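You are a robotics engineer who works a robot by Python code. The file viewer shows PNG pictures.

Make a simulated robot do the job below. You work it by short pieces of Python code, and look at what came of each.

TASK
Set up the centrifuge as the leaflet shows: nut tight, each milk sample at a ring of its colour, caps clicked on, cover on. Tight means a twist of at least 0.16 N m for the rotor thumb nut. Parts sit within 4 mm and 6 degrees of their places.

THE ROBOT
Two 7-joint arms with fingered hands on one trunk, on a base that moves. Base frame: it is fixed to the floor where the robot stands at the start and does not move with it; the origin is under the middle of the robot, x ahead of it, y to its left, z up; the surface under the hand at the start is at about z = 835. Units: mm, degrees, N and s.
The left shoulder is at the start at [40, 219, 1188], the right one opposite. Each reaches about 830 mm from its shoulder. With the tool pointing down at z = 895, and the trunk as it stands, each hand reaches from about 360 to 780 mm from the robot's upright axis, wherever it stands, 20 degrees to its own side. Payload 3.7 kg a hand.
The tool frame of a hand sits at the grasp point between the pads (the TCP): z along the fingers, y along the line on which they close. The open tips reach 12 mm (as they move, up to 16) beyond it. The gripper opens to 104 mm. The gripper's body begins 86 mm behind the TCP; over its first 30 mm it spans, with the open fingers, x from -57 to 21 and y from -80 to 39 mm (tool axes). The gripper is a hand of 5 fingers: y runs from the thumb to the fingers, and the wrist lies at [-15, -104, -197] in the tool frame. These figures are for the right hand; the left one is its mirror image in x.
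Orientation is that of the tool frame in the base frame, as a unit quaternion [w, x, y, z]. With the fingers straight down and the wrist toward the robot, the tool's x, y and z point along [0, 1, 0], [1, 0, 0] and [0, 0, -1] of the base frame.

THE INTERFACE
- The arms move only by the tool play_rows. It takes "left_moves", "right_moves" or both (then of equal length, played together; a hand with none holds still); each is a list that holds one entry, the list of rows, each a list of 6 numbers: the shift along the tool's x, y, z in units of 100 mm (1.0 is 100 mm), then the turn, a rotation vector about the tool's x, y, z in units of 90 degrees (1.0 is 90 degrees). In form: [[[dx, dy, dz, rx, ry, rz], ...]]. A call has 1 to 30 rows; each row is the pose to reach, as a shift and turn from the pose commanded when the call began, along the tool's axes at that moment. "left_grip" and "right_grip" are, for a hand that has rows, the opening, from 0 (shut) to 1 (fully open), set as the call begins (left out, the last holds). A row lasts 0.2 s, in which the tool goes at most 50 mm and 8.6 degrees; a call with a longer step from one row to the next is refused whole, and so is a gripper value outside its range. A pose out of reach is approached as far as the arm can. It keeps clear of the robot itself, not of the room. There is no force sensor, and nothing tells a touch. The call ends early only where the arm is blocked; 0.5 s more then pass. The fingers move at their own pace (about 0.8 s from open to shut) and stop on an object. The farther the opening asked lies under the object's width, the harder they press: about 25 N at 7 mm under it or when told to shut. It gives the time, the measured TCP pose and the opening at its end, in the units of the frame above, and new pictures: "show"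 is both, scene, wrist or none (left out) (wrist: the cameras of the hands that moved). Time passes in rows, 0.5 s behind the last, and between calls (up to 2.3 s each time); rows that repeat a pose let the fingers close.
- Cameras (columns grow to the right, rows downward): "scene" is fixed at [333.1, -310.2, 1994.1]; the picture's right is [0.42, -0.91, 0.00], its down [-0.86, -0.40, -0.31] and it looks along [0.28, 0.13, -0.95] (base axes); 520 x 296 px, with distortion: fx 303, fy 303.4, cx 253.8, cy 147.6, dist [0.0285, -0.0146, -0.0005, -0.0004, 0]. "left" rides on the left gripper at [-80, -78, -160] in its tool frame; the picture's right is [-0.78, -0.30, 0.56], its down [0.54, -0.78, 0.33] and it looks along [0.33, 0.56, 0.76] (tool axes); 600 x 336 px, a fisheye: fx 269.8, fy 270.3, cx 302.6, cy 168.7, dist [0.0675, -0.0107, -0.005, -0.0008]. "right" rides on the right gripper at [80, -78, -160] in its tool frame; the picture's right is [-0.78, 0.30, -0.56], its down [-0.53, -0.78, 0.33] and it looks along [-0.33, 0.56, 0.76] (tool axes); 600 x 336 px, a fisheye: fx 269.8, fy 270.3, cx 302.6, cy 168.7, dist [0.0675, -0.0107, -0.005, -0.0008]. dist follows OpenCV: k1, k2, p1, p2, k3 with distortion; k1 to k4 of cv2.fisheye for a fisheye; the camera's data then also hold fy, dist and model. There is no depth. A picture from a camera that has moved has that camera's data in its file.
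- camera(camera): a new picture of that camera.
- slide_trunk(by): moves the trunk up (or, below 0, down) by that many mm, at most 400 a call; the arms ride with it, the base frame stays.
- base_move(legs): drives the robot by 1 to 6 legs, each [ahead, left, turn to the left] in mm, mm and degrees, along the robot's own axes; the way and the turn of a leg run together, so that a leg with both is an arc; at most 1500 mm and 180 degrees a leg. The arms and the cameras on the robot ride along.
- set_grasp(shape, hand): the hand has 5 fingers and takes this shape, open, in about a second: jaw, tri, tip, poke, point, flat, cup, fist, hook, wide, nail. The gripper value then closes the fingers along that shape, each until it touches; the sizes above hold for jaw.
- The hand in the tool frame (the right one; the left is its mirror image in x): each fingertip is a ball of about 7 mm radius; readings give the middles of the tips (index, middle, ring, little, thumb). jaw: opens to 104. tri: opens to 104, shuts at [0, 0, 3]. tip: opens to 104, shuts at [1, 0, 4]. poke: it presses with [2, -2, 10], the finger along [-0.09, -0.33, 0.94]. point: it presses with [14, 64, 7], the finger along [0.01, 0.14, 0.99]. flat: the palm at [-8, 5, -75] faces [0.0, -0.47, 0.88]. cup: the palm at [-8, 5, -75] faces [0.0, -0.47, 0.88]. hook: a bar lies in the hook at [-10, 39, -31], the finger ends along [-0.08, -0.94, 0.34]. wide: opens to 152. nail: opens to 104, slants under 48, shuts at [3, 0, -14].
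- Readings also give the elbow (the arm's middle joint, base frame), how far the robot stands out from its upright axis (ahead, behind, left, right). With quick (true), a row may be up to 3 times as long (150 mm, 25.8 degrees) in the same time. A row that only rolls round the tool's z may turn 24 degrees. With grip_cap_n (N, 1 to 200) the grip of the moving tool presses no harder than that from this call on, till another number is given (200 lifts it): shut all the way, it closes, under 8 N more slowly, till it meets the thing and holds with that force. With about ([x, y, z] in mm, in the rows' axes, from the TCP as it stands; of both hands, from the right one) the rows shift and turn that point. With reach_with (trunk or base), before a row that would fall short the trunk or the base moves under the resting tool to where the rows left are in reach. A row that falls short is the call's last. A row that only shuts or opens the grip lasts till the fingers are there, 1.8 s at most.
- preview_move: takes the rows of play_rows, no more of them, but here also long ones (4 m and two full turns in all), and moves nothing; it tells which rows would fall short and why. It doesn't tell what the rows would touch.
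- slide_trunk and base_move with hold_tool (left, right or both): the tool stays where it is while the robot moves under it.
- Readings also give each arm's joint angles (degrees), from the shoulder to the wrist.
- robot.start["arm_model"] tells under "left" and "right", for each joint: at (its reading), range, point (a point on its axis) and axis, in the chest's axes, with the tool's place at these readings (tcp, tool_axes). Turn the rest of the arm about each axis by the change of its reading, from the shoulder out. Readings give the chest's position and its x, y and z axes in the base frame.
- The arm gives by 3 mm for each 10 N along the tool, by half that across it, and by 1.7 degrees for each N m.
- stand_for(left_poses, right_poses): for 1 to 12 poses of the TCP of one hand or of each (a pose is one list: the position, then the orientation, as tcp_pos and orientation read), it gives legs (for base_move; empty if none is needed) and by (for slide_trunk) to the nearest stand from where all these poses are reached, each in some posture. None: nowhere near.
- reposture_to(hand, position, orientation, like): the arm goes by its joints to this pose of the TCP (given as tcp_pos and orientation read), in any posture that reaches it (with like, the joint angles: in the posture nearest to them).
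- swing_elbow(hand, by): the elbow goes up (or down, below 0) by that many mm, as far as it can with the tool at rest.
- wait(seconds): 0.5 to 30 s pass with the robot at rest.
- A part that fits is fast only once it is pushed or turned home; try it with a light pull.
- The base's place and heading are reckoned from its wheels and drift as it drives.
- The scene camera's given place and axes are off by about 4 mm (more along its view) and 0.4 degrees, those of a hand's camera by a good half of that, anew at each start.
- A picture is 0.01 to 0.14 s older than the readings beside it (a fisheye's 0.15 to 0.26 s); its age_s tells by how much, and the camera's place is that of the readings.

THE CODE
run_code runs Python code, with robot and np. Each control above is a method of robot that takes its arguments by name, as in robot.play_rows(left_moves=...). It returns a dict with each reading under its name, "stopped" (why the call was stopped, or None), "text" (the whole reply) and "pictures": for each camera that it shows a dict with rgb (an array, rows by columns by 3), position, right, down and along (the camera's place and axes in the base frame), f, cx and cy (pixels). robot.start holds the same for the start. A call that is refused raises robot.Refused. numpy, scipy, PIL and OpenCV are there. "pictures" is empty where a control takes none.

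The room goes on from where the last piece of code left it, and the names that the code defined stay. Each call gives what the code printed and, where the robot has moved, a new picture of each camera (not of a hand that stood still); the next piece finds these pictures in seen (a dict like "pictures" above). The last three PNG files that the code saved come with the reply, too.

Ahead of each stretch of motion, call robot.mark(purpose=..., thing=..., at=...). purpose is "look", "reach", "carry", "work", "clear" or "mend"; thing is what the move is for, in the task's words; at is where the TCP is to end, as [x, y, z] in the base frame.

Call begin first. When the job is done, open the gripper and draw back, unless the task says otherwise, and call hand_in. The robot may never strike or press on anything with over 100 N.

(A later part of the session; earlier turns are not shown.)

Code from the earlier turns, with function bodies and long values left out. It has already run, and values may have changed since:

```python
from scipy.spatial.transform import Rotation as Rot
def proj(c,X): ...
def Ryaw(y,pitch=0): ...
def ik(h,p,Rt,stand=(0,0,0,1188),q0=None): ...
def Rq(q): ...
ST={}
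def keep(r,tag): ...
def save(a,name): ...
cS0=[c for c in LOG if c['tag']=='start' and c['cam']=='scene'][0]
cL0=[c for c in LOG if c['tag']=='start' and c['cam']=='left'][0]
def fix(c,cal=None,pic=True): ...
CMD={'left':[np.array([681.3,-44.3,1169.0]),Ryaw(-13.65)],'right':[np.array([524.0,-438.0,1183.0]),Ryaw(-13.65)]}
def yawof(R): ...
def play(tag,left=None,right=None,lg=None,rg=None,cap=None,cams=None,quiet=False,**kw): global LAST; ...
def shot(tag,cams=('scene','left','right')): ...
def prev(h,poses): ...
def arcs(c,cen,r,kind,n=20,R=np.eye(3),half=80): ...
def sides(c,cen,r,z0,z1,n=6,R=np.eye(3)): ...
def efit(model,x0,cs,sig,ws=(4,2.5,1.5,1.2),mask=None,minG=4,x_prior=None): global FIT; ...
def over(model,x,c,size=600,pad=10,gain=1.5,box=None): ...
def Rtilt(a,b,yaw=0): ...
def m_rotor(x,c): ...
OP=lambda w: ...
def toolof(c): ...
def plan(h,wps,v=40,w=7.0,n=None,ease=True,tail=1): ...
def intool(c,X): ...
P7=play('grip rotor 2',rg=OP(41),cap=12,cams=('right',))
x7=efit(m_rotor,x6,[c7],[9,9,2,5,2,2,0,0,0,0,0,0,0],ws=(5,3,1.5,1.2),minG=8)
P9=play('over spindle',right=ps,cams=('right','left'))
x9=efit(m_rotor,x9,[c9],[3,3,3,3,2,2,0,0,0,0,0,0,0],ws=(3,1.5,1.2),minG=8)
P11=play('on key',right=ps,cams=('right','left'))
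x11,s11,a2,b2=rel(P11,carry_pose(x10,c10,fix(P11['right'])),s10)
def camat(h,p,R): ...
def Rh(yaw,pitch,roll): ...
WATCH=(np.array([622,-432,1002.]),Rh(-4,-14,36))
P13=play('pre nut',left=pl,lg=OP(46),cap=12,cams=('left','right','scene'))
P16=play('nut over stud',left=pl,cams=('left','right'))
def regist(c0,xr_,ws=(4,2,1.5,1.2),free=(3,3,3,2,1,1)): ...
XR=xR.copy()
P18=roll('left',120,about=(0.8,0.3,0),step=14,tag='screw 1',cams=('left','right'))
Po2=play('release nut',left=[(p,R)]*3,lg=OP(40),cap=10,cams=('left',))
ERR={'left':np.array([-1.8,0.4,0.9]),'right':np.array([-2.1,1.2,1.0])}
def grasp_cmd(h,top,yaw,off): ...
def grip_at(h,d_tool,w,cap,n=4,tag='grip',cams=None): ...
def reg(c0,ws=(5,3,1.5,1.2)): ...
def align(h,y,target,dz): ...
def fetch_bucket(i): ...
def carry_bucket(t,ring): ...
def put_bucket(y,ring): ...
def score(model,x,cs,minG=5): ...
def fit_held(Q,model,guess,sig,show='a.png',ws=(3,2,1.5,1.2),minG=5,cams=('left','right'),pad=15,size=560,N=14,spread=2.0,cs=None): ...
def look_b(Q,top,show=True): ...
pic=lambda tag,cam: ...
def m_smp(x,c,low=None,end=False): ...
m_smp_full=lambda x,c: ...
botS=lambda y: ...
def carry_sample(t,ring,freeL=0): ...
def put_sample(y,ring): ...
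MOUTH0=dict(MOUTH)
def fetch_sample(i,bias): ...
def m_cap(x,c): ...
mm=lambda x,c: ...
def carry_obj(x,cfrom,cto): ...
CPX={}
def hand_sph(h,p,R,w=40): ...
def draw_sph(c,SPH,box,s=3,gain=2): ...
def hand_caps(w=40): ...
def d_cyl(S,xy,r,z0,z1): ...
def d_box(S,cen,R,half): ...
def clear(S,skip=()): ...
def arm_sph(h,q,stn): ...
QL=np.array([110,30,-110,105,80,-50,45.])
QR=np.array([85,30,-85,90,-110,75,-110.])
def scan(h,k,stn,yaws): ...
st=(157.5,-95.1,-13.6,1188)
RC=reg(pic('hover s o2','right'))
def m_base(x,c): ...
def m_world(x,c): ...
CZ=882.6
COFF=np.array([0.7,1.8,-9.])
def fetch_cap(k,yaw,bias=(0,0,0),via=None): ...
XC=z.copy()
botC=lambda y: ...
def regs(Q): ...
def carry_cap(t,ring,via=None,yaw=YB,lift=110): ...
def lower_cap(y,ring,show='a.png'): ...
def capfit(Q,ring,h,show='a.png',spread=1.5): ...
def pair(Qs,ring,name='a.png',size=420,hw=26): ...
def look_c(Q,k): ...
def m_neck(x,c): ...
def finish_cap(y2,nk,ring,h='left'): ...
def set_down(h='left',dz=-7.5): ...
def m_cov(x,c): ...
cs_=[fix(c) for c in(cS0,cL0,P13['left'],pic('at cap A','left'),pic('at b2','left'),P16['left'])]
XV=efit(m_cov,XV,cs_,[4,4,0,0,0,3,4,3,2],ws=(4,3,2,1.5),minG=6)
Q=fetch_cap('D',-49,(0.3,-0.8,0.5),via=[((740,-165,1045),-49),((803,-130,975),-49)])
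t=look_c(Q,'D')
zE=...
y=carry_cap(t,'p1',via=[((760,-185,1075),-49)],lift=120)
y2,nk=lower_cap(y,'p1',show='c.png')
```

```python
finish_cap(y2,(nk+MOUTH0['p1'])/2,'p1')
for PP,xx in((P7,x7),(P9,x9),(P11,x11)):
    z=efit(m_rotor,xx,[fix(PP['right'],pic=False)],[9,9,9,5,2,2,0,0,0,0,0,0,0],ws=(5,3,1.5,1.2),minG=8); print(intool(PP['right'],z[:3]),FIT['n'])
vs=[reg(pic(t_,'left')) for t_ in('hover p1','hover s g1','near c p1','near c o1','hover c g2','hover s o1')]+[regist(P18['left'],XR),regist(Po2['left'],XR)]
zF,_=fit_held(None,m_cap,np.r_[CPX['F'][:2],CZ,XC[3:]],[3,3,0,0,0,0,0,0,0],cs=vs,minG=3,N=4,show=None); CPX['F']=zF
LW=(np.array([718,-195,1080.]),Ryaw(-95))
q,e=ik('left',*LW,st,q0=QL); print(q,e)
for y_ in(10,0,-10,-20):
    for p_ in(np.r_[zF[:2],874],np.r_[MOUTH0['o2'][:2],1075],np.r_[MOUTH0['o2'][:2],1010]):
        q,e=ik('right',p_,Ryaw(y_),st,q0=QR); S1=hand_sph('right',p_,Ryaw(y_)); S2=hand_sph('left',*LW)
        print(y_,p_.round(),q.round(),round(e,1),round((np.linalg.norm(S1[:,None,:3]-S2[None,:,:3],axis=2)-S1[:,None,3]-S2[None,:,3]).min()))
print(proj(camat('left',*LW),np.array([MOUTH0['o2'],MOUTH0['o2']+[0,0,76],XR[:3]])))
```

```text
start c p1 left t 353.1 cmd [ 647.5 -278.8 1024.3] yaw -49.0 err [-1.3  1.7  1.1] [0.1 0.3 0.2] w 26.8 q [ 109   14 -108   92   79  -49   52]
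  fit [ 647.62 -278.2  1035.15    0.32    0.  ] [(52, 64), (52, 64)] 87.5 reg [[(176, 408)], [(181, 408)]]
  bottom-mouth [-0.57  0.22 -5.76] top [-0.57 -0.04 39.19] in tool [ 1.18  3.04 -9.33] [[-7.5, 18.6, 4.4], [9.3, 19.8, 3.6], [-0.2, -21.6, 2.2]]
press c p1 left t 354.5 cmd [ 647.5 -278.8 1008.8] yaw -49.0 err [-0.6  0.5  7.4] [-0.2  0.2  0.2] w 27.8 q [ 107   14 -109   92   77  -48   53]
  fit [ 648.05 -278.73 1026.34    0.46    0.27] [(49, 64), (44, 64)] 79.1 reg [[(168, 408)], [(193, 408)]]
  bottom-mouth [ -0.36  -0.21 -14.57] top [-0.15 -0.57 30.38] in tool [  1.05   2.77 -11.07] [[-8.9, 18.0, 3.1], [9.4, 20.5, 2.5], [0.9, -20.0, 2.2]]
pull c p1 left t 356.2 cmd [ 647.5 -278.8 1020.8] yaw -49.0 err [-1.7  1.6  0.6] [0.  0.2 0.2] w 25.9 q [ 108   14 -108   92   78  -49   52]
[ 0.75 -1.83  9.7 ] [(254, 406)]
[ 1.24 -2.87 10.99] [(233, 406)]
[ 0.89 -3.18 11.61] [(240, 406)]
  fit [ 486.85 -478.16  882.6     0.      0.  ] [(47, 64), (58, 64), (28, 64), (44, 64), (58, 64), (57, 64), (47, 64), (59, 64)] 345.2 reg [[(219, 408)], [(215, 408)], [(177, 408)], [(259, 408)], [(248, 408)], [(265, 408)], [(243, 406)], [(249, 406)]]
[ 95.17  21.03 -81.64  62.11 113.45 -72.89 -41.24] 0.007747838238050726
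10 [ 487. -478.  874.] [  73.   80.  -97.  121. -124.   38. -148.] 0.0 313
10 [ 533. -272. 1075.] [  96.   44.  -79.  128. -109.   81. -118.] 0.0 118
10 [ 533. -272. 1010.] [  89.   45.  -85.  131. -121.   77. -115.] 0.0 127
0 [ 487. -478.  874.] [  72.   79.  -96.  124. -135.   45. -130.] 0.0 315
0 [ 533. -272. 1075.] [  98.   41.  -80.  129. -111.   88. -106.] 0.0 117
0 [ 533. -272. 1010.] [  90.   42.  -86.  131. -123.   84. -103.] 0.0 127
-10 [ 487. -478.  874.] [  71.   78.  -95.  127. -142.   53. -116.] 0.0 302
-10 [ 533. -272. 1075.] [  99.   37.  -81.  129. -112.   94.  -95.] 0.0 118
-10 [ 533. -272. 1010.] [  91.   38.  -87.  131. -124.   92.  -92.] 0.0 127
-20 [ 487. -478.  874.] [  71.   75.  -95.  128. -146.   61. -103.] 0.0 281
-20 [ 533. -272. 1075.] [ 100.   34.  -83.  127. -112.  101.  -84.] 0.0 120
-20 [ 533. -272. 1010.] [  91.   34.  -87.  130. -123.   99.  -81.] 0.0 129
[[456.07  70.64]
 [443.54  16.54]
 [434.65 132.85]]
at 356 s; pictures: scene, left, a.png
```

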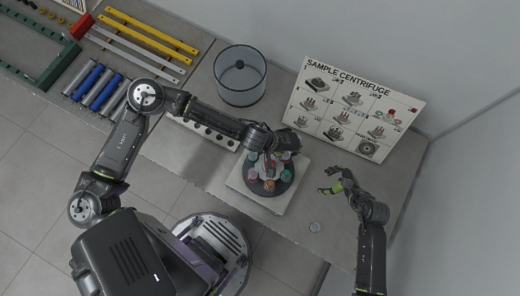

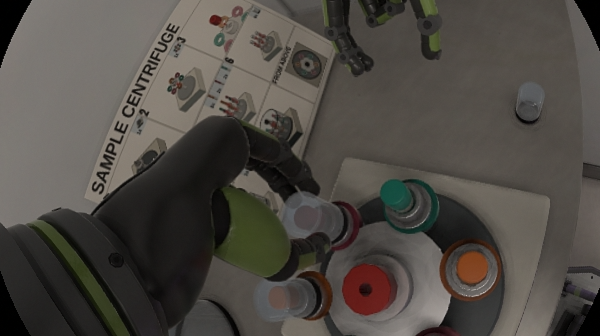

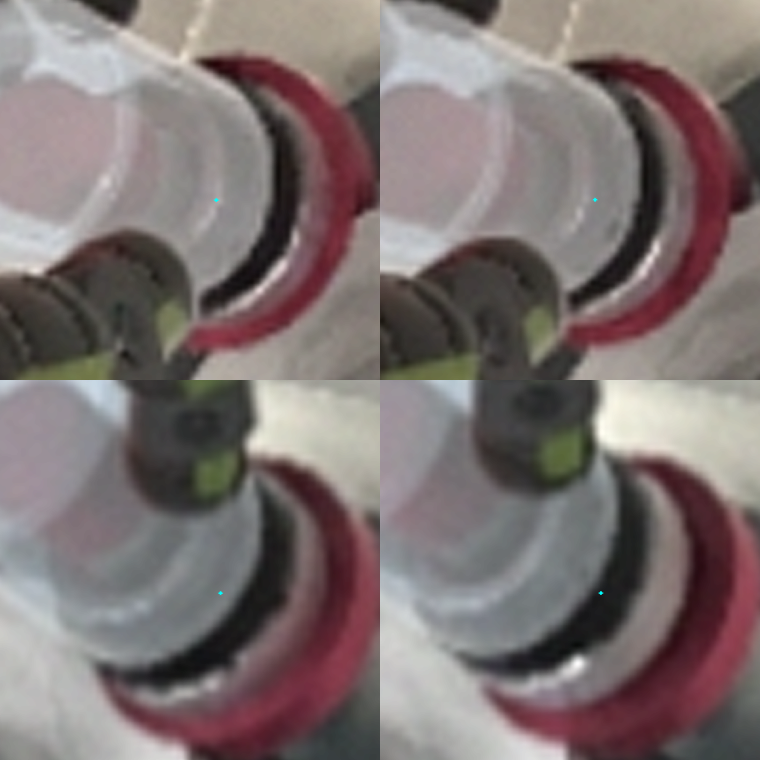

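```python
set_down()
COFFR=np.array([0.8,-1.5,-9.]); YR=5
g=grasp_cmd('right',np.r_[CPX['F'][:2],CZ],YR,COFFR); p,R=CMD['left']; up=p.copy(); up[2]=1055
pl=[(p,R)]+plan('left',[(up,-52),LW],v=35,w=7)
pr=plan('right',[(g+[25,8,85],Rh(3,-3,6)),(g+[0,0,40],YR),(g,YR)],v=32,w=7)
print(len(pl),len(pr),min(clear(hand_sph('right',a,b,50)) for a,b in pr)); prev('right',pr)
robot.mark(purpose='reach',thing='cap',at=g.round(1).tolist())
Q=play('at cap F',left=pl,right=pr,lg=OP(43),rg=OP(44),cams=('left','right'))
c=fix(Q['right'],pic=False); x=XC.copy(); x[:3]=np.r_[CPX['F'][:2],CZ]
z,_=fit_held(None,m_cap,x,[3,3,0,0,0,0,0,0,0],cs=[c],pad=25,size=550,minG=3,N=16,show='b.png'); t=intool(Q['right'],z[:3]); print('in tool',t,ST['right_fingertips'])
```

```text
set cap left t 357.1 cmd [ 647.5 -278.8 1013.3] yaw -49.0 err [-1.3  0.7  3.8] [-0.2  0.4  0.2] w 26.8 q [ 107   14 -108   92   77  -48   52]
12 12 (np.float64(99.8), 'base')
every row is in reach
right fingertips at the last pose, as now bent (base frame): [[524.0, -467.0, 870.0], [526.0, -484.0, 870.0], [484.0, -504.0, 930.0], [484.0, -515.0, 936.0], [451.0, -482.0, 871.0]]
at cap F left t 360.0 cmd [ 718. -195. 1080.] yaw -95.0 err [-2.8 -0.1  1.4] [ 0.1  0.1 -0. ] w 45.4 q [ 98  22 -87  64 118 -70 -42]
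at cap F right t 360.0 cmd [ 490.5 -480.   872.6] yaw 5.0 err [-2.8  2.   1.7] [0.2 0.  0.2] w 45.5 q [  78   79 -103  122 -131   40 -138]
  fit [ 485.19 -478.64  882.6     0.      0.  ] [(58, 64)] 50.6 reg []
in tool [ 0.82 -3.25 -8.14] [[9.1, 30.6, 3.9], [-8.8, 30.1, 3.8], [-24.6, -7.5, -55.2], [-36.5, -8.2, -62.4], [0.9, -29.9, 2.4]]
at 360 s; pictures: scene, right, left, b.png
```

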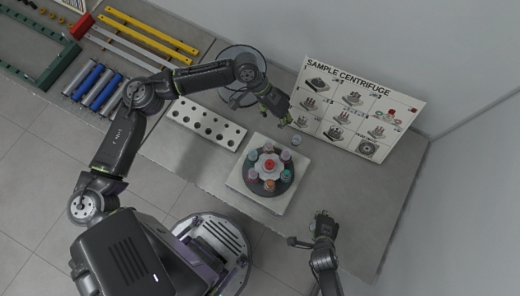

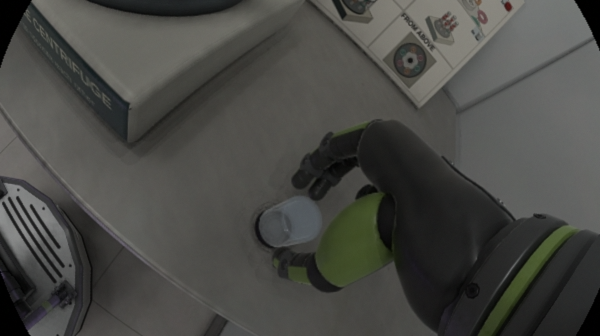

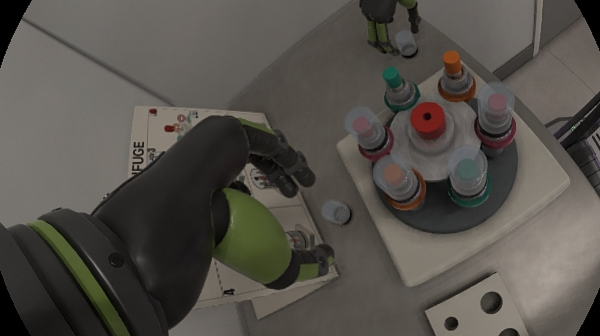

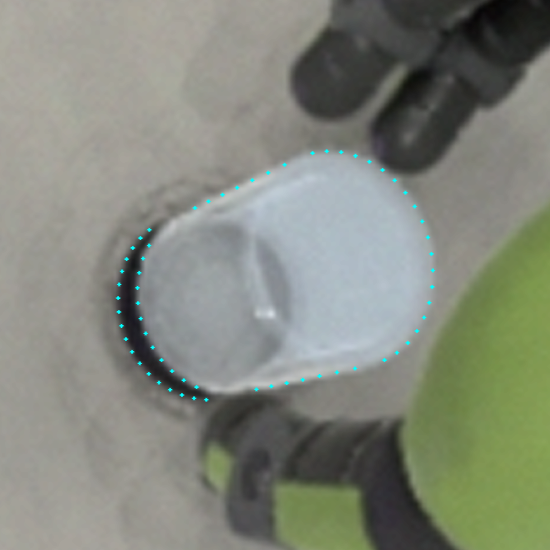

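```python
d=np.r_[t[0]-COFFR[0],t[1]-COFFR[1],0.7]
ring='o2'; hv=grasp_cmd('right',np.r_[MOUTH0[ring][:2],1072.5],YR,COFFR)
robot.mark(purpose='carry',thing='cap',at=(hv-[0,0,48]).round(1).tolist())
grip_at('right',d,21,14); p,R=CMD['right']; print(ST['right_fingertips'])
pr=plan('right',[(p+[0,0,20],None),(p+[3,15,115],None),((515,-375,1072),None),(hv+[-5,-25,14],None),(hv,None)],v=40)
print('clear',min(clear(np.vstack([hand_sph('right',a,b,26),np.r_[a-[0,0,20],16.5]])) for a,b in pr[:-5]))
Q=play('hover c o2',right=pr,cams=('left','right'))
cs=regs(Q); pt,Rt=toolof(cs[1]); g=XC.copy(); g[:3]=pt+Rt@COFFR
y,cs=fit_held(Q,m_cap,g,[2,2,2,2.5,2.5,0,0,0,0],pad=25,cs=cs,minG=3); print('  bottom-mouth',botC(y)-MOUTH0[ring],'top',y[:3]-MOUTH0[ring],ST['right_fingertips'],[c['reg'] for c in cs])
```

```text
grip right t 361.2 cmd [ 488.8 -480.2  871.9] yaw 5.0 err [-1.4  2.3  1.9] [0.2 0.  0.2] w 28.8 q [  78   80 -103  123 -131   40 -138]
[[9.2, 22.3, 3.1], [-7.8, 20.3, 3.9], [-23.9, -7.3, -61.3], [-35.9, -7.3, -67.1], [0.3, -19.5, 2.4]]
clear (np.float64(41.9), 'rotor')
hover c o2 right t 363.9 cmd [ 537.1 -273.5 1062.5] yaw 5.0 err [-0.8  0.9  2. ] [ 0.1 -0.1  0.1] w 28.7 q [ 102   44  -87  130 -111   79 -110]
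  fit [ 536.59 -272.28 1073.47   -2.22   -0.07] [(45, 64), (48, 64)] 80.8 reg [[(259, 408)], [(234, 408)]]
  bottom-mouth [ 3.23 -2.39 32.87] top [ 3.18 -0.65 77.79] [[8.4, 21.7, 3.8], [-8.7, 19.0, 3.0], [-25.0, -4.3, -66.0], [-37.8, -6.7, -70.4], [0.3, -19.5, 2.4]] [(array([ 0.9 ,  0.71, -0.49,  0.17,  0.03, -0.46]), ([(259, 408)], [0.21])), (array([-1.63, -0.95, -0.17,  0.09,  0.15, -0.25]), ([(234, 408)], [0.21]))]
at 364 s; pictures: scene, right, a.png
```

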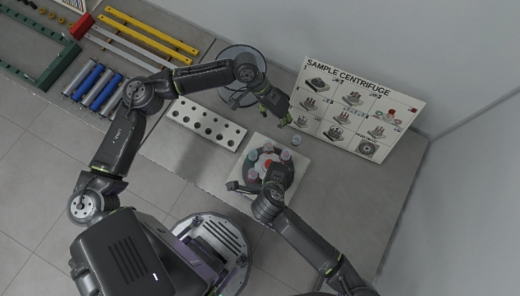

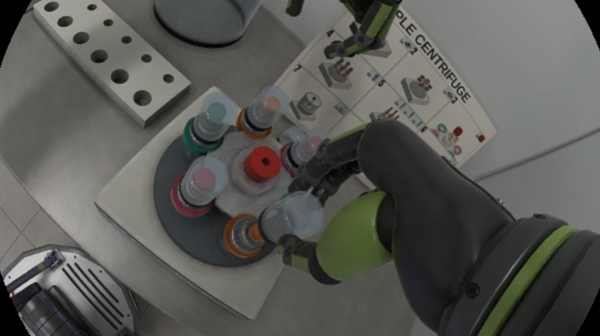

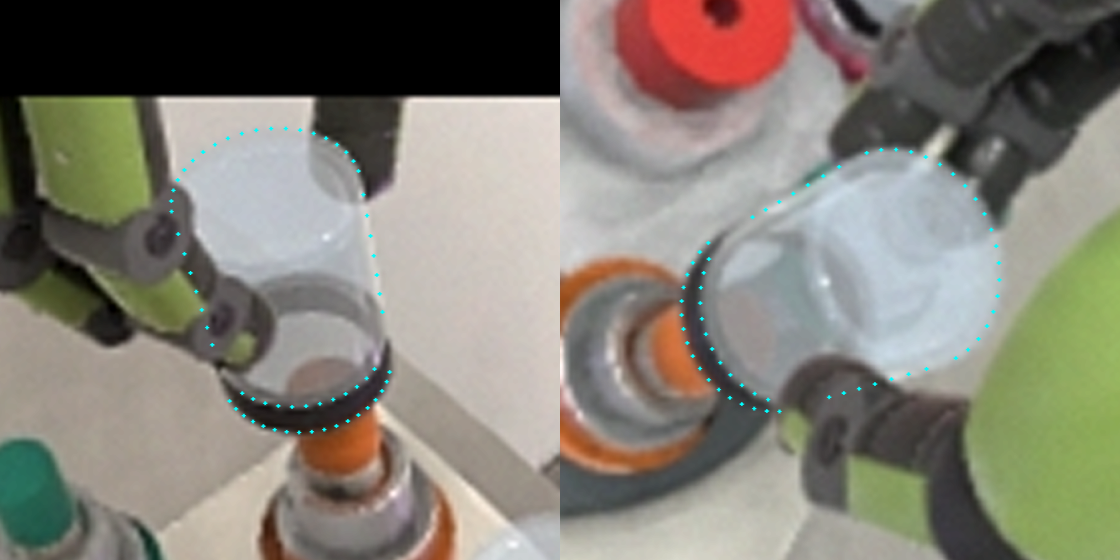

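```python
def lower_cap(y,ring,show='a.png',hd='left'):
    M=MOUTH0[ring]; q,R2=align(hd,y,M,0); h=botC(y)[2]-M[2]
    Q=play('near c '+ring,**{hd:plan(hd,[(q+[0,0,-4],R2),(q+[0,0,-h+4],R2)],v=9)},cams=('left','right'))
    cs=regs(Q); g=XC.copy(); g[:3]=M+[0,0,4+XC[6]]
    y2,cs=fit_held(Q,m_cap,g,[2,2,2,1.2,1.2,0,0,0,0],pad=25,cs=cs,minG=3,show=None,N=8,spread=1.2)
    nk=efit(m_neck,M,cs,[.7,.7,0],ws=(2,1.5,1.2),minG=4)
    print('  neck',nk-M,FIT['n'],'bottom-mouth',botC(y2)-M,'top',y2[:3]-M)
    save(np.hstack([over(lambda x,c:m_cap(y2,c)+m_neck(nk,c),None,c,600,gain=1.9,pad=15) for c in cs]),show)
    return y2,nk
y2,nk=lower_cap(y,'o2',hd='right')
```

```text
near c o2 right t 365.4 cmd [ 533.9 -272.5 1033.6] yaw 5.0 err [-1.8  0.3  2.3] [0.2 0.2 0.2] w 28.3 q [  99   45  -90  131 -115   75 -108]
  fit [ 533.59 -271.76 1045.77    2.23    1.17] [(49, 64), (55, 64)] 92.6 reg [[(255, 408)], [(208, 408)]]
  neck [ 0.32 -0.33  0.  ] [(23, 46), (23, 46)] bottom-mouth [-0.74  1.62  5.18] top [ 0.18 -0.13 50.09]
at 365 s; pictures: scene, right, a.png
```

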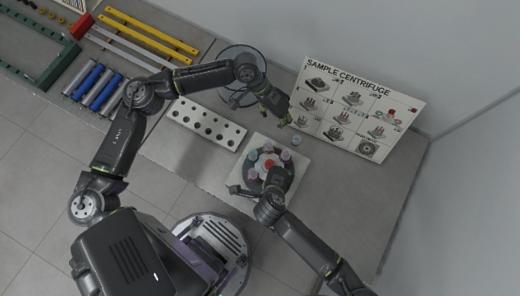

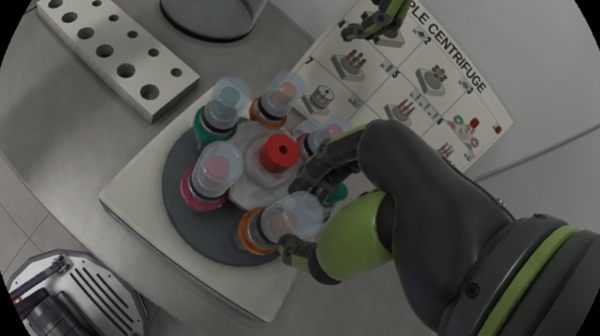

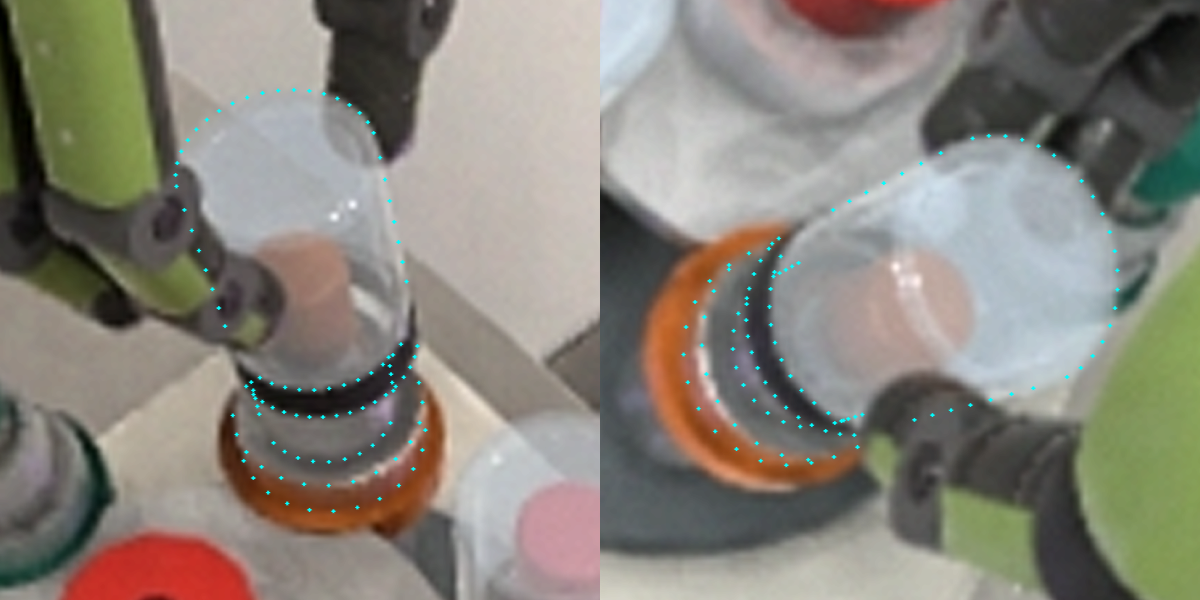

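```python
Qh={k:pic('hover c o2',k) for k in('left','right')}; csh=regs(Qh); csn=regs({k:pic('near c o2',k) for k in('left','right')})
g=carry_obj(y2,csn[1],csh[1]); z=efit(m_cap,g,csh,[1,1,1,1.5,1.5,0,0,0,0],ws=(1.5,1.2),minG=3); print(g[:5],z[:5],FIT['n'],score(m_cap,z,csh,3),score(m_cap,y,csh,3))
```

```text
[ 536.6  -272.51 1074.3    -0.12    0.92] [ 536.68 -272.34 1073.57   -1.99    0.07] [(46, 64), (47, 64)] 80.1404153230836 80.77032073913735
at 365 s; pictures: none, as the robot has not moved
```

```python
box=(245,180,335,270)
A=[over(lambda x,c:m_cap(yy,c),None,cc,600,gain=2,box=box) for yy,cc in((y,csh[1]),(y2,csn[1]))]
save(np.hstack(A),'a.png')
for yy,cc in((y,csh[1]),(y2,csn[1])):
    pt,Rt=toolof(cc); print(Rt.T@(yy[:3]-pt),Rt.T@(botC(yy)-pt),np.degrees(Rt[:2,2]),pt)
for cs_,yy in((csh,y),(csn,y2)):
    for c in cs_: print(efit(m_cap,yy,[c],[1,1,.01,3,3,0,0,0,0],ws=(2,1.5,1.2),minG=3)[:5],FIT['n'])
print(ST['right_fingertips'])
```

```text
[ 0.5   2.8  -7.22] [-1.3   2.57 37.7 ] [0.14 0.11] [ 533.87 -273.03 1066.24]
[ 0.27  2.78 -8.05] [ 0.17  1.94 36.9 ] [-0.11  2.45] [ 530.83 -271.95 1037.71]
[ 536.44 -272.24 1073.47   -1.7    -0.33] [(47, 64)]
[ 537.15 -272.64 1073.47   -2.01    0.96] [(48, 64)]
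[ 533.43 -271.93 1045.77    2.46    0.66] [(50, 64)]
[ 533.72 -271.86 1045.77    2.43    1.55] [(56, 64)]
[[8.4, 21.7, 3.8], [-8.2, 20.3, 3.8], [-25.0, -4.3, -66.0], [-37.8, -6.7, -70.4], [0.3, -19.5, 2.4]]
at 365 s; pictures: a.png
```

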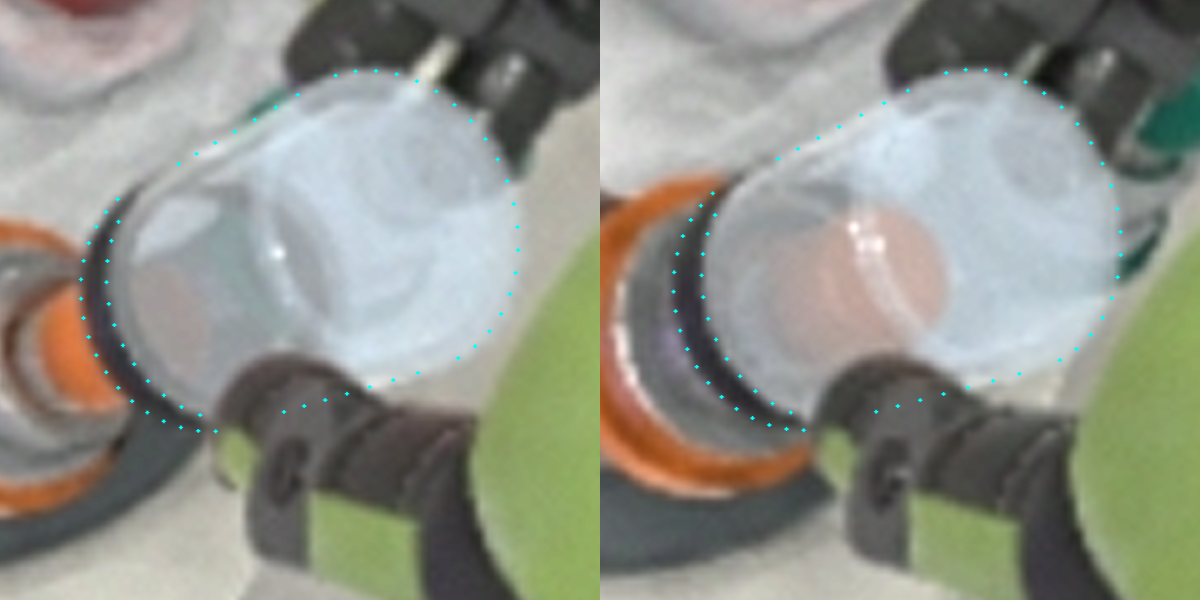

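```python
M=MOUTH0['o2']; q,R2=align('right',y2,M,-2.5)
Q=play('near c o2',right=plan('right',[(q,R2)],v=2.5),cams=('left','right'))
y2=capfit(Q,'o2',2.7,spread=1.2)
```

```text
near c o2 right t 366.5 cmd [ 533.9 -272.8 1031.1] yaw 5.0 err [-1.8  1.5  1.4] [0.1 0.4 0.2] w 28.3 q [  99   44  -91  132 -118   77 -106]
  fit [ 533.7  -270.58 1042.72    0.1     0.28] [(47, 64), (59, 64)] 93.2 reg [[(257, 408)], [(202, 408)]]
  bottom-mouth [0.07 1.14 2.09] top [ 0.28  1.05 47.04] in tool [-175.44   92.5    38.62] [[-9.2, 28.5, 3.7], [8.8, 30.2, 3.4], [0.2, -29.6, 3.2]]
at 367 s; pictures: scene, right, a.png
```

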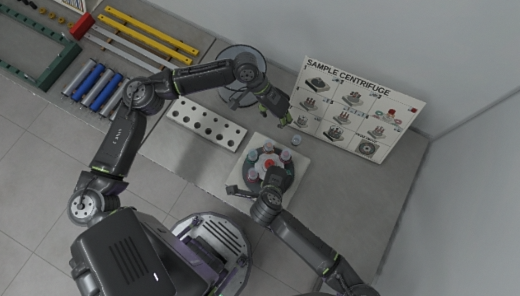

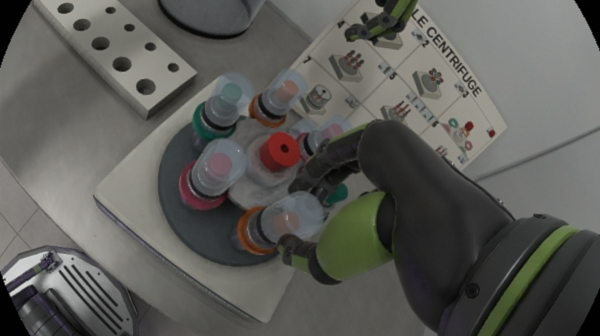

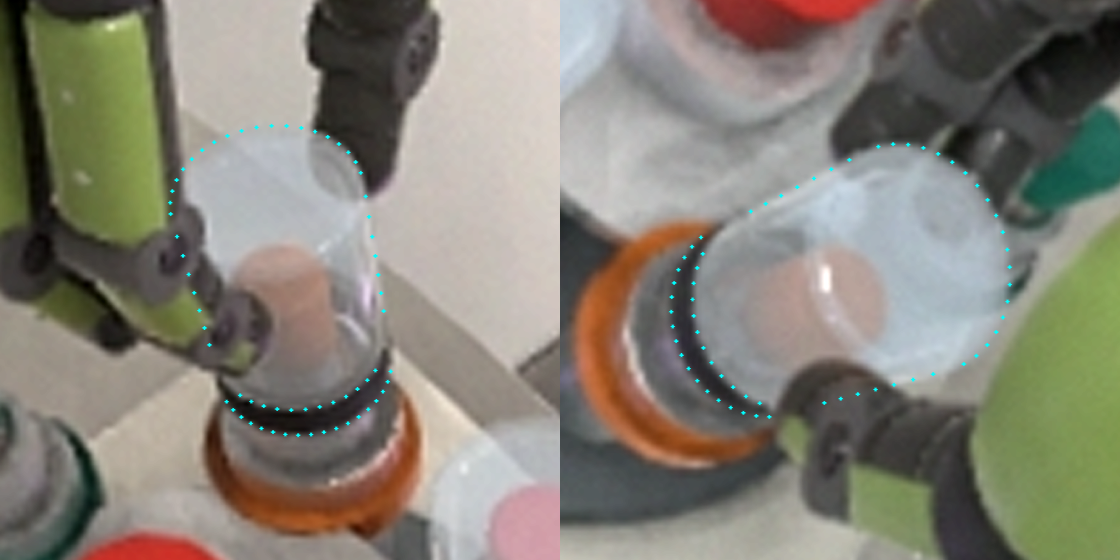

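```python
finish_cap(y2,(nk+M)/2,'o2',h='right')
```

```text
start c o2 right t 367.8 cmd [ 534.  -274.  1023.5] yaw 5.0 err [-2.   0.8  3.1] [0.1 0.4 0.2] w 28.3 q [  98   44  -92  132 -119   76 -106]
  fit [ 533.92 -272.04 1035.64   -0.12    0.22] [(50, 64), (52, 64)] 87.6 reg [[(258, 408)], [(194, 408)]]
  bottom-mouth [ 0.33 -0.5  -4.99] top [ 0.51 -0.41 39.96] in tool [-175.09   93.9    45.6 ] [[-9.2, 28.5, 3.7], [8.8, 30.2, 3.4], [0.2, -29.6, 3.2]]
press c o2 right t 369.3 cmd [ 534.  -274.  1007.2] yaw 5.0 err [-1.2  2.4  6.7] [ 0.3 -0.1  0.2] w 28.3 q [  97   44  -93  132 -122   76 -106]
  fit [ 533.08 -271.4  1026.28    0.49   -0.54] [(56, 64), (51, 64)] 94.6 reg [[(256, 408)], [(193, 408)]]
  bottom-mouth [  0.09   0.62 -14.35] top [-0.33  0.23 30.6 ] in tool [-175.63   93.64   55.32] [[-9.2, 28.5, 3.7], [8.8, 30.2, 3.4], [0.2, -29.6, 3.2]]
pull c o2 right t 370.9 cmd [ 534.  -274.  1019.2] yaw 5.0 err [-0.8  1.   1.5] [0.3 0.4 0.2] w 28.3 q [  97   44  -92  132 -120   76 -106]
at 371 s; pictures: scene, right, a.png
```

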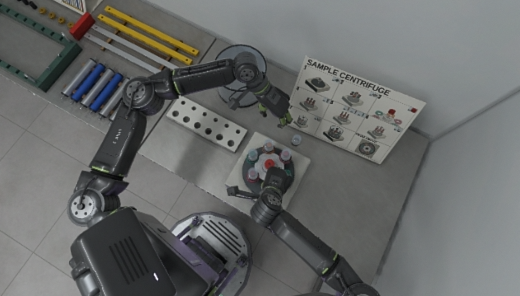

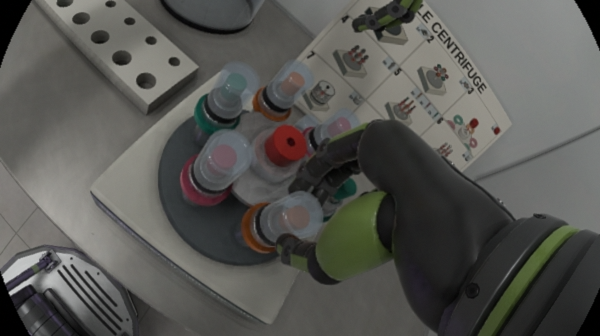

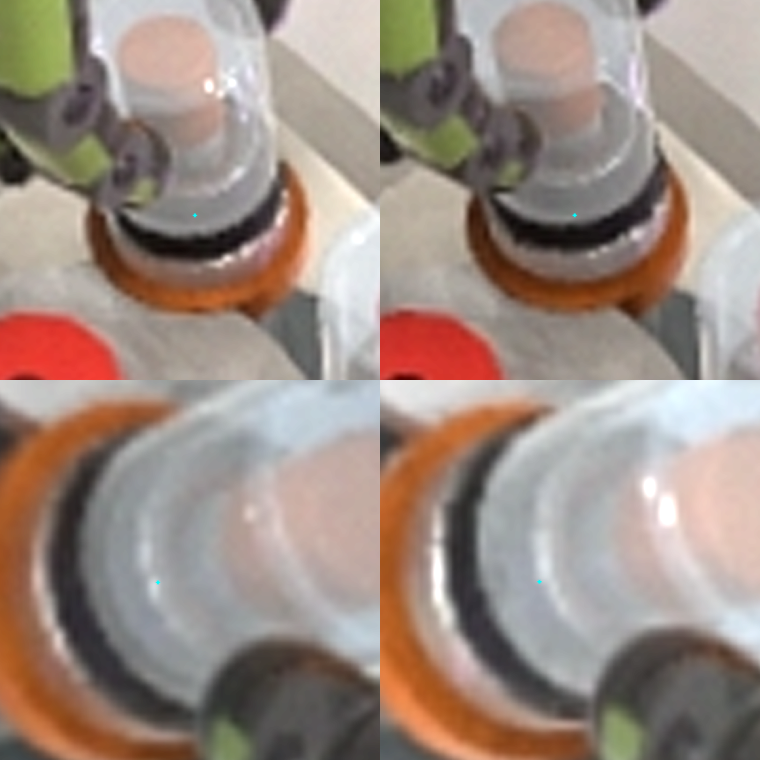

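```python
set_down('right')
st3=(155.6+61,-94.8-2,-13.5,1190)
for y_ in(-100,-108,-115):
    p_=np.r_[CPX['E'][:2],875]; q,e=ik('left',p_,Ryaw(y_),st3,q0=ST['left_joint angles']); print(y_,q.round(),round(e,1),clear(hand_sph('left',p_,Ryaw(y_),44)),clear(arm_sph('left',q,st3)))
p,R=CMD['right']; up=p.copy(); up[2]=1056
W2=(WATCH[0]+[-61,0,0],WATCH[1])
pr=[(p,R)]+plan('right',[(up,None),((548,-370,1052),Rh(0,-7,18)),W2],v=35,w=7)
print(min(clear(hand_sph('right',a,b,46)) for a,b in pr[4:]))
robot.mark(purpose='clear',thing='cap',at=W2[0].tolist())
play('right clear',right=pr,rg=OP(43))
b0=np.array(ST['robot x, y, heading']); tcp0={h:np.array(ST[h+'_tcp_pos']) for h in('left','right')}
robot.mark(purpose='reach',thing='cap',at=[767,-288,874])
r=robot.base_move(legs=[[60,12,0]]); EPOCH=2; r['pictures']={}; keep(r,'base2'); b1=np.array(r['robot x, y, heading']); print(b0,b1,r['stopped'],r['left_tcp_pos'],r['right_tcp_pos'],r['stands out'])
E_=Rot.from_euler('z',b1[2]-b0[2],degrees=True).as_matrix()
for h in('left','right'):
    p,R=CMD[h]; CMD[h]=[E_@(p-np.r_[b0[:2],0])+np.r_[b1[:2],0],E_@R]; print(h,CMD[h][0],np.array(r[h+'_tcp_pos'])-CMD[h][0])
Q=shot('base2')
for k in('left','right'):
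    c=reg(Q[k],ws=(8,5,3,1.5,1.2)); print(c['reg'],toolof(c)[0]-CMD[k][0])
```

```text
set cap right t 371.9 cmd [ 534.  -274.  1011.7] yaw 5.0 err [-0.5  1.4  3.6] [0.3 0.2 0.2] w 27.7 q [  97   44  -92  132 -121   76 -106]
-100 [ 78.   2. -90.  39. 115. -58. -61.] 0.0 (np.float64(19.6), 'rotor') (np.float64(78.9), 'rotor')
-108 [ 78.  -4. -88.  26. 118. -67. -74.] 0.0 (np.float64(29.5), 'base') (np.float64(76.2), 'rotor')
-115 [ 78. -13. -87.   8. 121. -75. -89.] 3.1 (np.float64(25.4), 'base') (np.float64(64.5), 'rotor')
(np.float64(18.5), 'rotor')
right clear right t 375.1 cmd [ 561. -432. 1002.] yaw -4.0 err [-2.4  0.6  0.6] [-0.  0. -0.] w 46.4 q [  83   70  -85  102  -73   54 -147]
[154.7 -93.6 -13.5] [214.3 -95.4 -13.8] None [778.5, -195.1, 1080.4] [621.1, -432.2, 1002.4] [637.0, 320.0, 388.0, 577.0]
left [ 777.06 -199.75 1080.  ] [1.44 4.65 0.4 ]
right [ 618.82 -435.92 1002.  ] [2.28 3.72 0.4 ]
(array([ 0.17,  1.24,  0.51,  0.01, -0.15, -0.64]), ([(242, 408)], [0.21])) [ 2.57  5.98 -1.01]
(array([ 0.37, -0.21,  0.29, -0.52,  0.17, -0.39]), ([(188, 408)], [0.2])) [2.45 2.55 0.42]
at 377 s; pictures: scene, right, left
```

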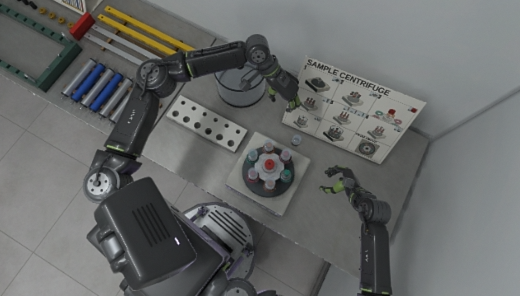

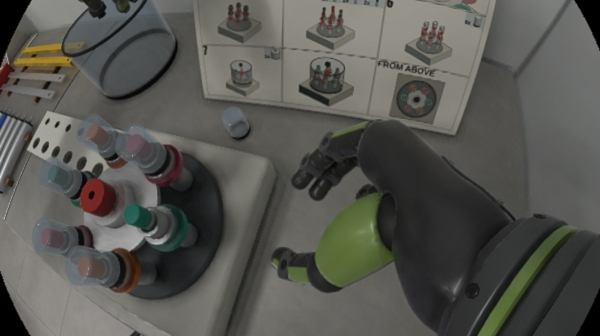

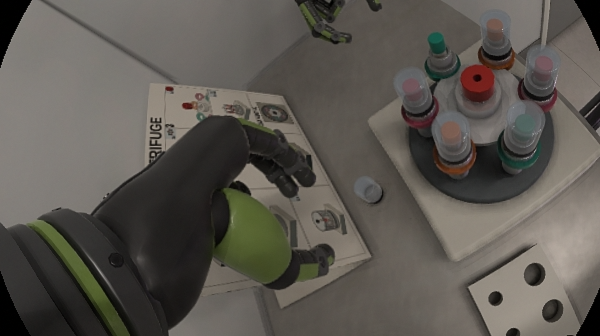

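```python
a=toolof(reg(pic('pull c o2','left'))); b=toolof(reg(Q['left'],ws=(8,5,3,1.5,1.2))); dy=yawof(b[1])-yawof(a[1]); print(b[0]-a[0],dy)
Rz=Rot.from_euler('z',dy,degrees=True).as_matrix()
CMD['left']=[LW[0]+b[0]-a[0]*1,Rz@LW[1]]; CMD['left'][0][2]=1080
CMD['right']=[CMD['left'][0]+Rz@(W2[0]-LW[0]),Rz@W2[1]]
for h in('left','right'): print(CMD[h][0],np.array(ST[h+'_tcp_pos'])-CMD[h][0],yawof(Rq(ST[h+'_orientation']))-yawof(CMD[h][1]))
YE=-104; g=grasp_cmd('left',np.r_[CPX['E'][:2],CZ],YE,COFF)+[0.3,-0.8,0.7]
pl=plan('left',[(g+[3,18,125],-102),(g+[0,0,45],YE),(g,YE)],v=36)
print([clear(hand_sph('left',a,b,44)) for a,b in pl]); prev('left',pl)
S2=hand_sph('right',*CMD['right']); print(min((np.linalg.norm(S1[:,None,:3]-S2[None,:,:3],axis=2)-S1[:,None,3]-S2[None,:,3]).min() for S1 in[hand_sph('left',a,b,44) for a,b in pl]))
```

```text
[63.37 -2.6  -2.6 ] 0.06951369451940081
[ 781.37 -197.6  1080.  ] [-2.87  2.5   0.4 ] 0.0011792849865344124
[ 624.66 -434.79 1002.  ] [-3.56  2.59  0.4 ] -0.02745879217543523
[(np.float64(101.4), 'rotor'), (np.float64(93.3), 'rotor'), (np.float64(85.3), 'rotor'), (np.float64(82.2), 'rotor'), (np.float64(70.2), 'base'), (np.float64(47.4), 'base'), (np.float64(36.6), 'base'), (np.float64(32.1), 'rotor'), (np.float64(28.8), 'rotor'), (np.float64(28.5), 'rotor'), (np.float64(28.4), 'rotor')]
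every row is in reach
left fingertips at the last pose, as now bent (base frame): [[749.0, -311.0, 871.0], [766.0, -316.0, 871.0], [791.0, -284.0, 929.0], [802.0, -285.0, 936.0], [772.0, -256.0, 871.0]]
130.04747600997376
at 377 s; pictures: scene
```

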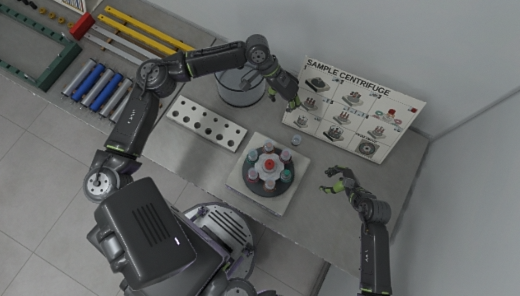

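```python
Q=play('at cap E',left=pl,cams=('left',))
t=look_c(Q,'E')
```

```text
at cap E left t 379.1 cmd [ 768.8 -286.9  873.4] yaw -104.0 err [-3.5  1.9  1.3] [-0.1  0.1 -0.3] w 45.4 q [ 76   1 -86  38 113 -62 -65]
  fit [ 767.32 -284.75  882.6     0.      0.  ] [(56, 64)] 49.7 reg []
in tool [ 3.04  0.39 -9.88]
at 379 s; pictures: scene, left, b.png
```

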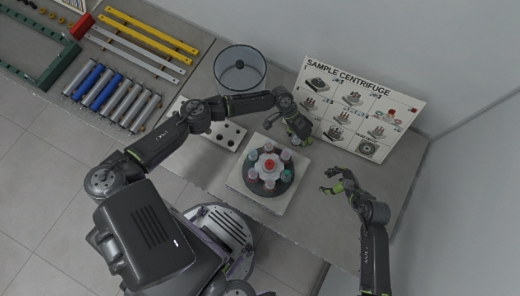

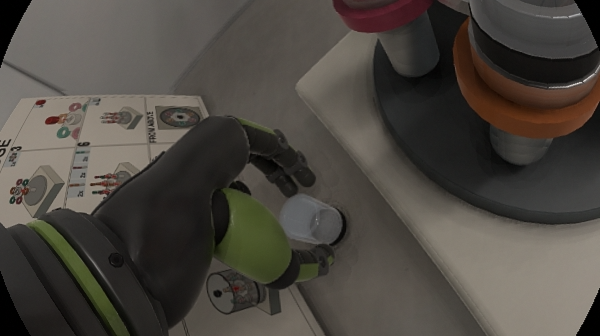

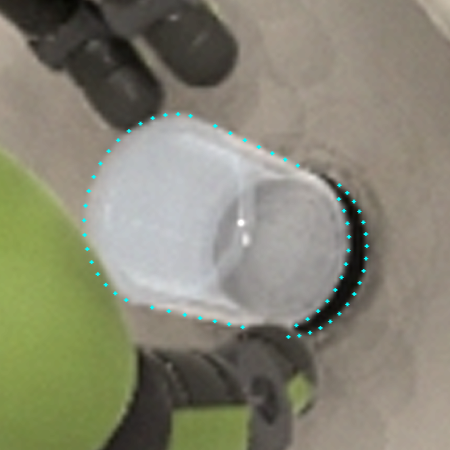

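```python
def regs(Q): return [reg(Q['left'],ws=(7,5,3,1.5,1.2)),reg(Q['right'],ws=(7,5,3,1.5,1.2))]
y=carry_cap(t,'g1',via=[((740,-298,1078),-88)],lift=120)
```

```text
grip left t 380.4 cmd [ 771.4 -286.1  874.3] yaw -104.0 err [-4.5  1.4  0.8] [-0.1  0.1 -0.3] w 26.4 q [ 76   1 -86  36 113 -62 -66]
[[-9.4, 18.7, 3.9], [7.9, 20.6, 4.0], [24.2, -7.1, -57.7], [36.2, -8.0, -64.4], [-0.1, -21.5, 3.0]]
clear (np.float64(20.2), 'rotor') 16
hover c g1 left t 384.1 cmd [ 589.7 -307.3 1062.6] yaw -49.0 err [-4.6  3.   2.1] [ 0.   0.  -0.3] w 26.0 q [ 122    6 -108  107   80  -52   73]
  fit [ 586.03 -306.07 1071.08   -0.01   -0.46] [(46, 64), (45, 64)] 81.1 reg [[(174, 408)], [(156, 408)]]
  bottom-mouth [-3.26  1.73 30.29] top [-3.62  1.74 75.24] [[-9.4, 18.7, 3.9], [8.8, 20.0, 4.2], [25.0, -5.1, -65.6], [37.2, -6.0, -71.2], [-0.1, -21.5, 3.0]]
at 384 s; pictures: scene, left, a.png
```

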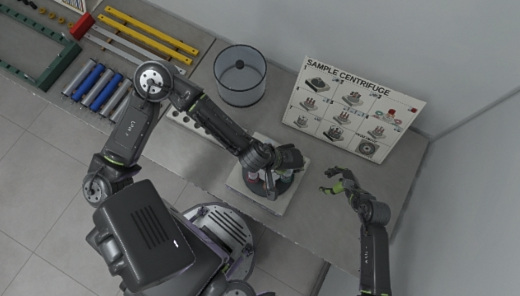

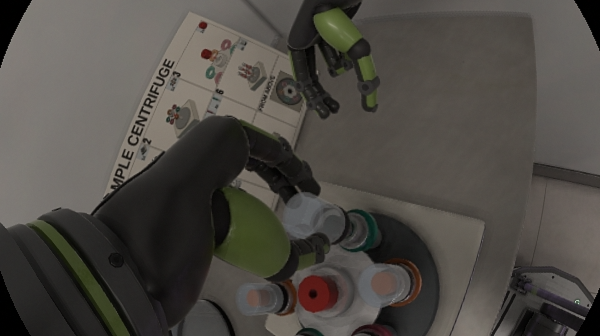

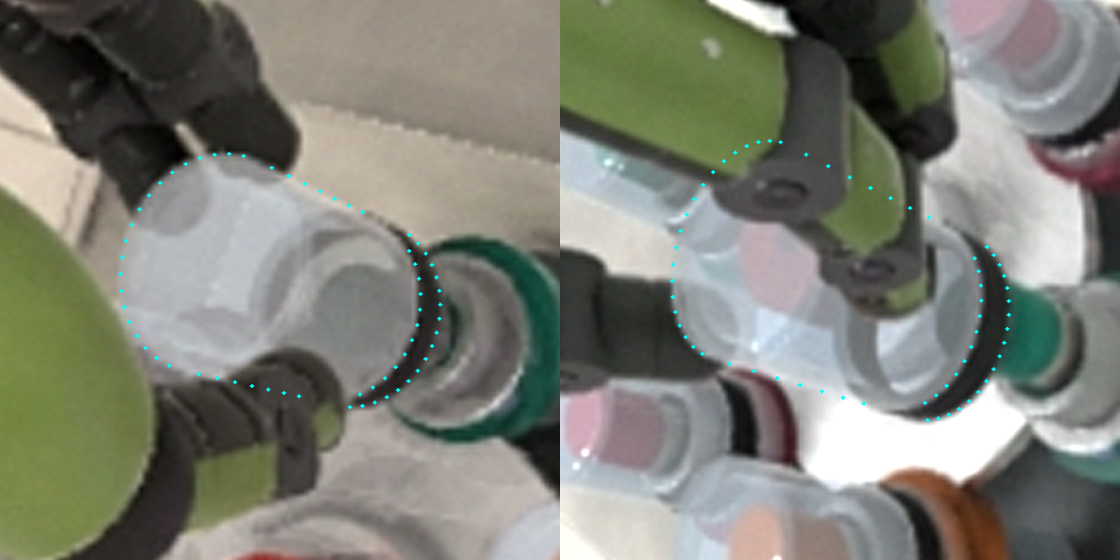

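```python
ERR['left']=np.array([-4.3,2.2,0.9])
y2,nk=lower_cap(y,'g1')
```

```text
near c g1 left t 385.8 cmd [ 593.3 -309.  1036.3] yaw -49.0 err [-4.5  1.7  2.6] [-0.1  0.  -0.1] w 25.9 q [ 120    5 -111  107   76  -50   76]
  fit [ 589.64 -308.12 1045.02   -0.12    1.17] [(55, 64), (44, 64)] 86.5 reg [[(146, 408)], [(156, 408)]]
  neck [-0.64  0.81  0.  ] [(27, 46), (17, 46)] bottom-mouth [-0.93 -0.41  4.24] top [-0.02 -0.32 49.18]
at 386 s; pictures: scene, left, a.png
```

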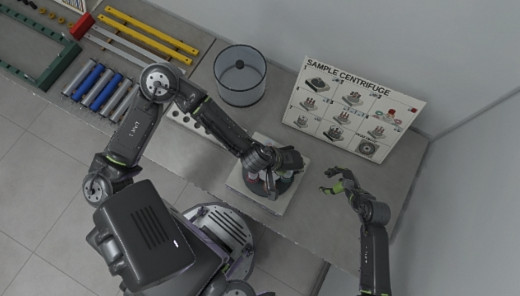

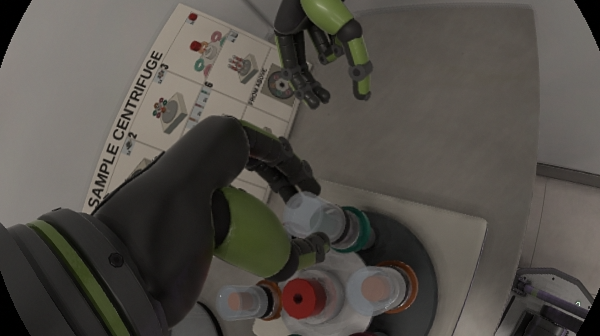

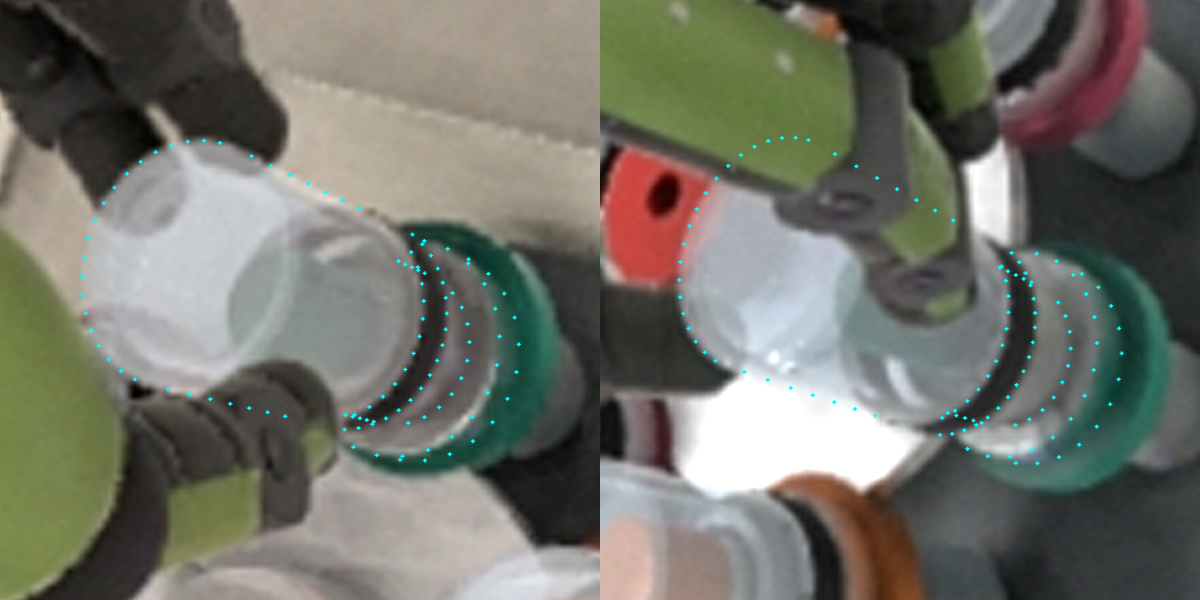

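```python
finish_cap(y2,(nk+MOUTH0['g1'])/2,'g1')
# knob: x,y,ztop,tx,ty, head r, head h, stem r, stem h
def m_knob(x,c):
    R=Rtilt(x[3],x[4]); o=np.array(x[:3]); Z=R[:,2]
    return [arcs(c,o,x[5],'far',16,R,85),sides(c,o,x[5],-x[6]+1,-1,4,R),arcs(c,o-Z*x[6],x[5],'near',12,R,85),arcs(c,o-Z*(x[6]+x[8]),x[7],'near',8,R,70)]
cs_=[fix(c) for c in(cS0,cL0,P13['left'],pic('at cap A','left'),P16['left'],pic('at b3','left'))]
XK=efit(m_knob,[904,21,1003,0,0,15,15,8,12],cs_,[3,3,5,0,0,2,4,2,4],ws=(4,3,2,1.5),minG=8); print(XK,FIT['n'])
save(np.hstack([over(m_knob,XK,c,230,gain=2.2,pad=8) for c in cs_]),'b.png')
```

```text
start c g1 left t 387.8 cmd [ 593.9 -308.3 1026.6] yaw -49.0 err [-3.5  2.7  1.8] [-0.1  0.  -0.1] w 25.9 q [ 119    5 -112  107   75  -50   77]
  fit [ 590.74 -308.16 1035.02    0.3     1.31] [(52, 64), (47, 64)] 82.2 reg [[(143, 408)], [(151, 408)]]
  bottom-mouth [ 0.06 -0.12 -5.76] top [ 1.09 -0.35 39.18] in tool [ 0.74  3.05 -7.25] [[-9.4, 18.7, 3.9], [8.8, 20.0, 4.2], [-1.0, -21.3, 2.8]]
press c g1 left t 389.3 cmd [ 593.9 -308.3 1011. ] yaw -49.0 err [-4.7  1.6  6.9] [-0.5 -0.  -0.3] w 26.3 q [ 117    5 -112  107   72  -49   79]
  fit [ 589.77 -307.72 1025.97    0.67    0.59] [(52, 64), (39, 64)] 80.0 reg [[(143, 408)], [(154, 408)]]
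  bottom-mouth [ -0.35   0.6  -14.82] top [ 0.12  0.08 30.13] in tool [ 0.4   2.34 -9.07] [[-7.4, 17.8, 3.8], [8.8, 19.4, 3.9], [-1.0, -21.3, 2.8]]
pull c g1 left t 390.6 cmd [ 593.9 -308.3 1023. ] yaw -49.0 err [-4.3  1.9  0.5] [-0.4  0.1 -0.1] w 25.6 q [ 118    5 -112  107   73  -50   78]
[ 902.97   20.21 1004.2     0.      0.     15.09   16.33    8.62    9.88] [(39, 44), (30, 44), (38, 44), (28, 44), (14, 44), (28, 44)]
at 391 s; pictures: scene, left, a.png, b.png
```

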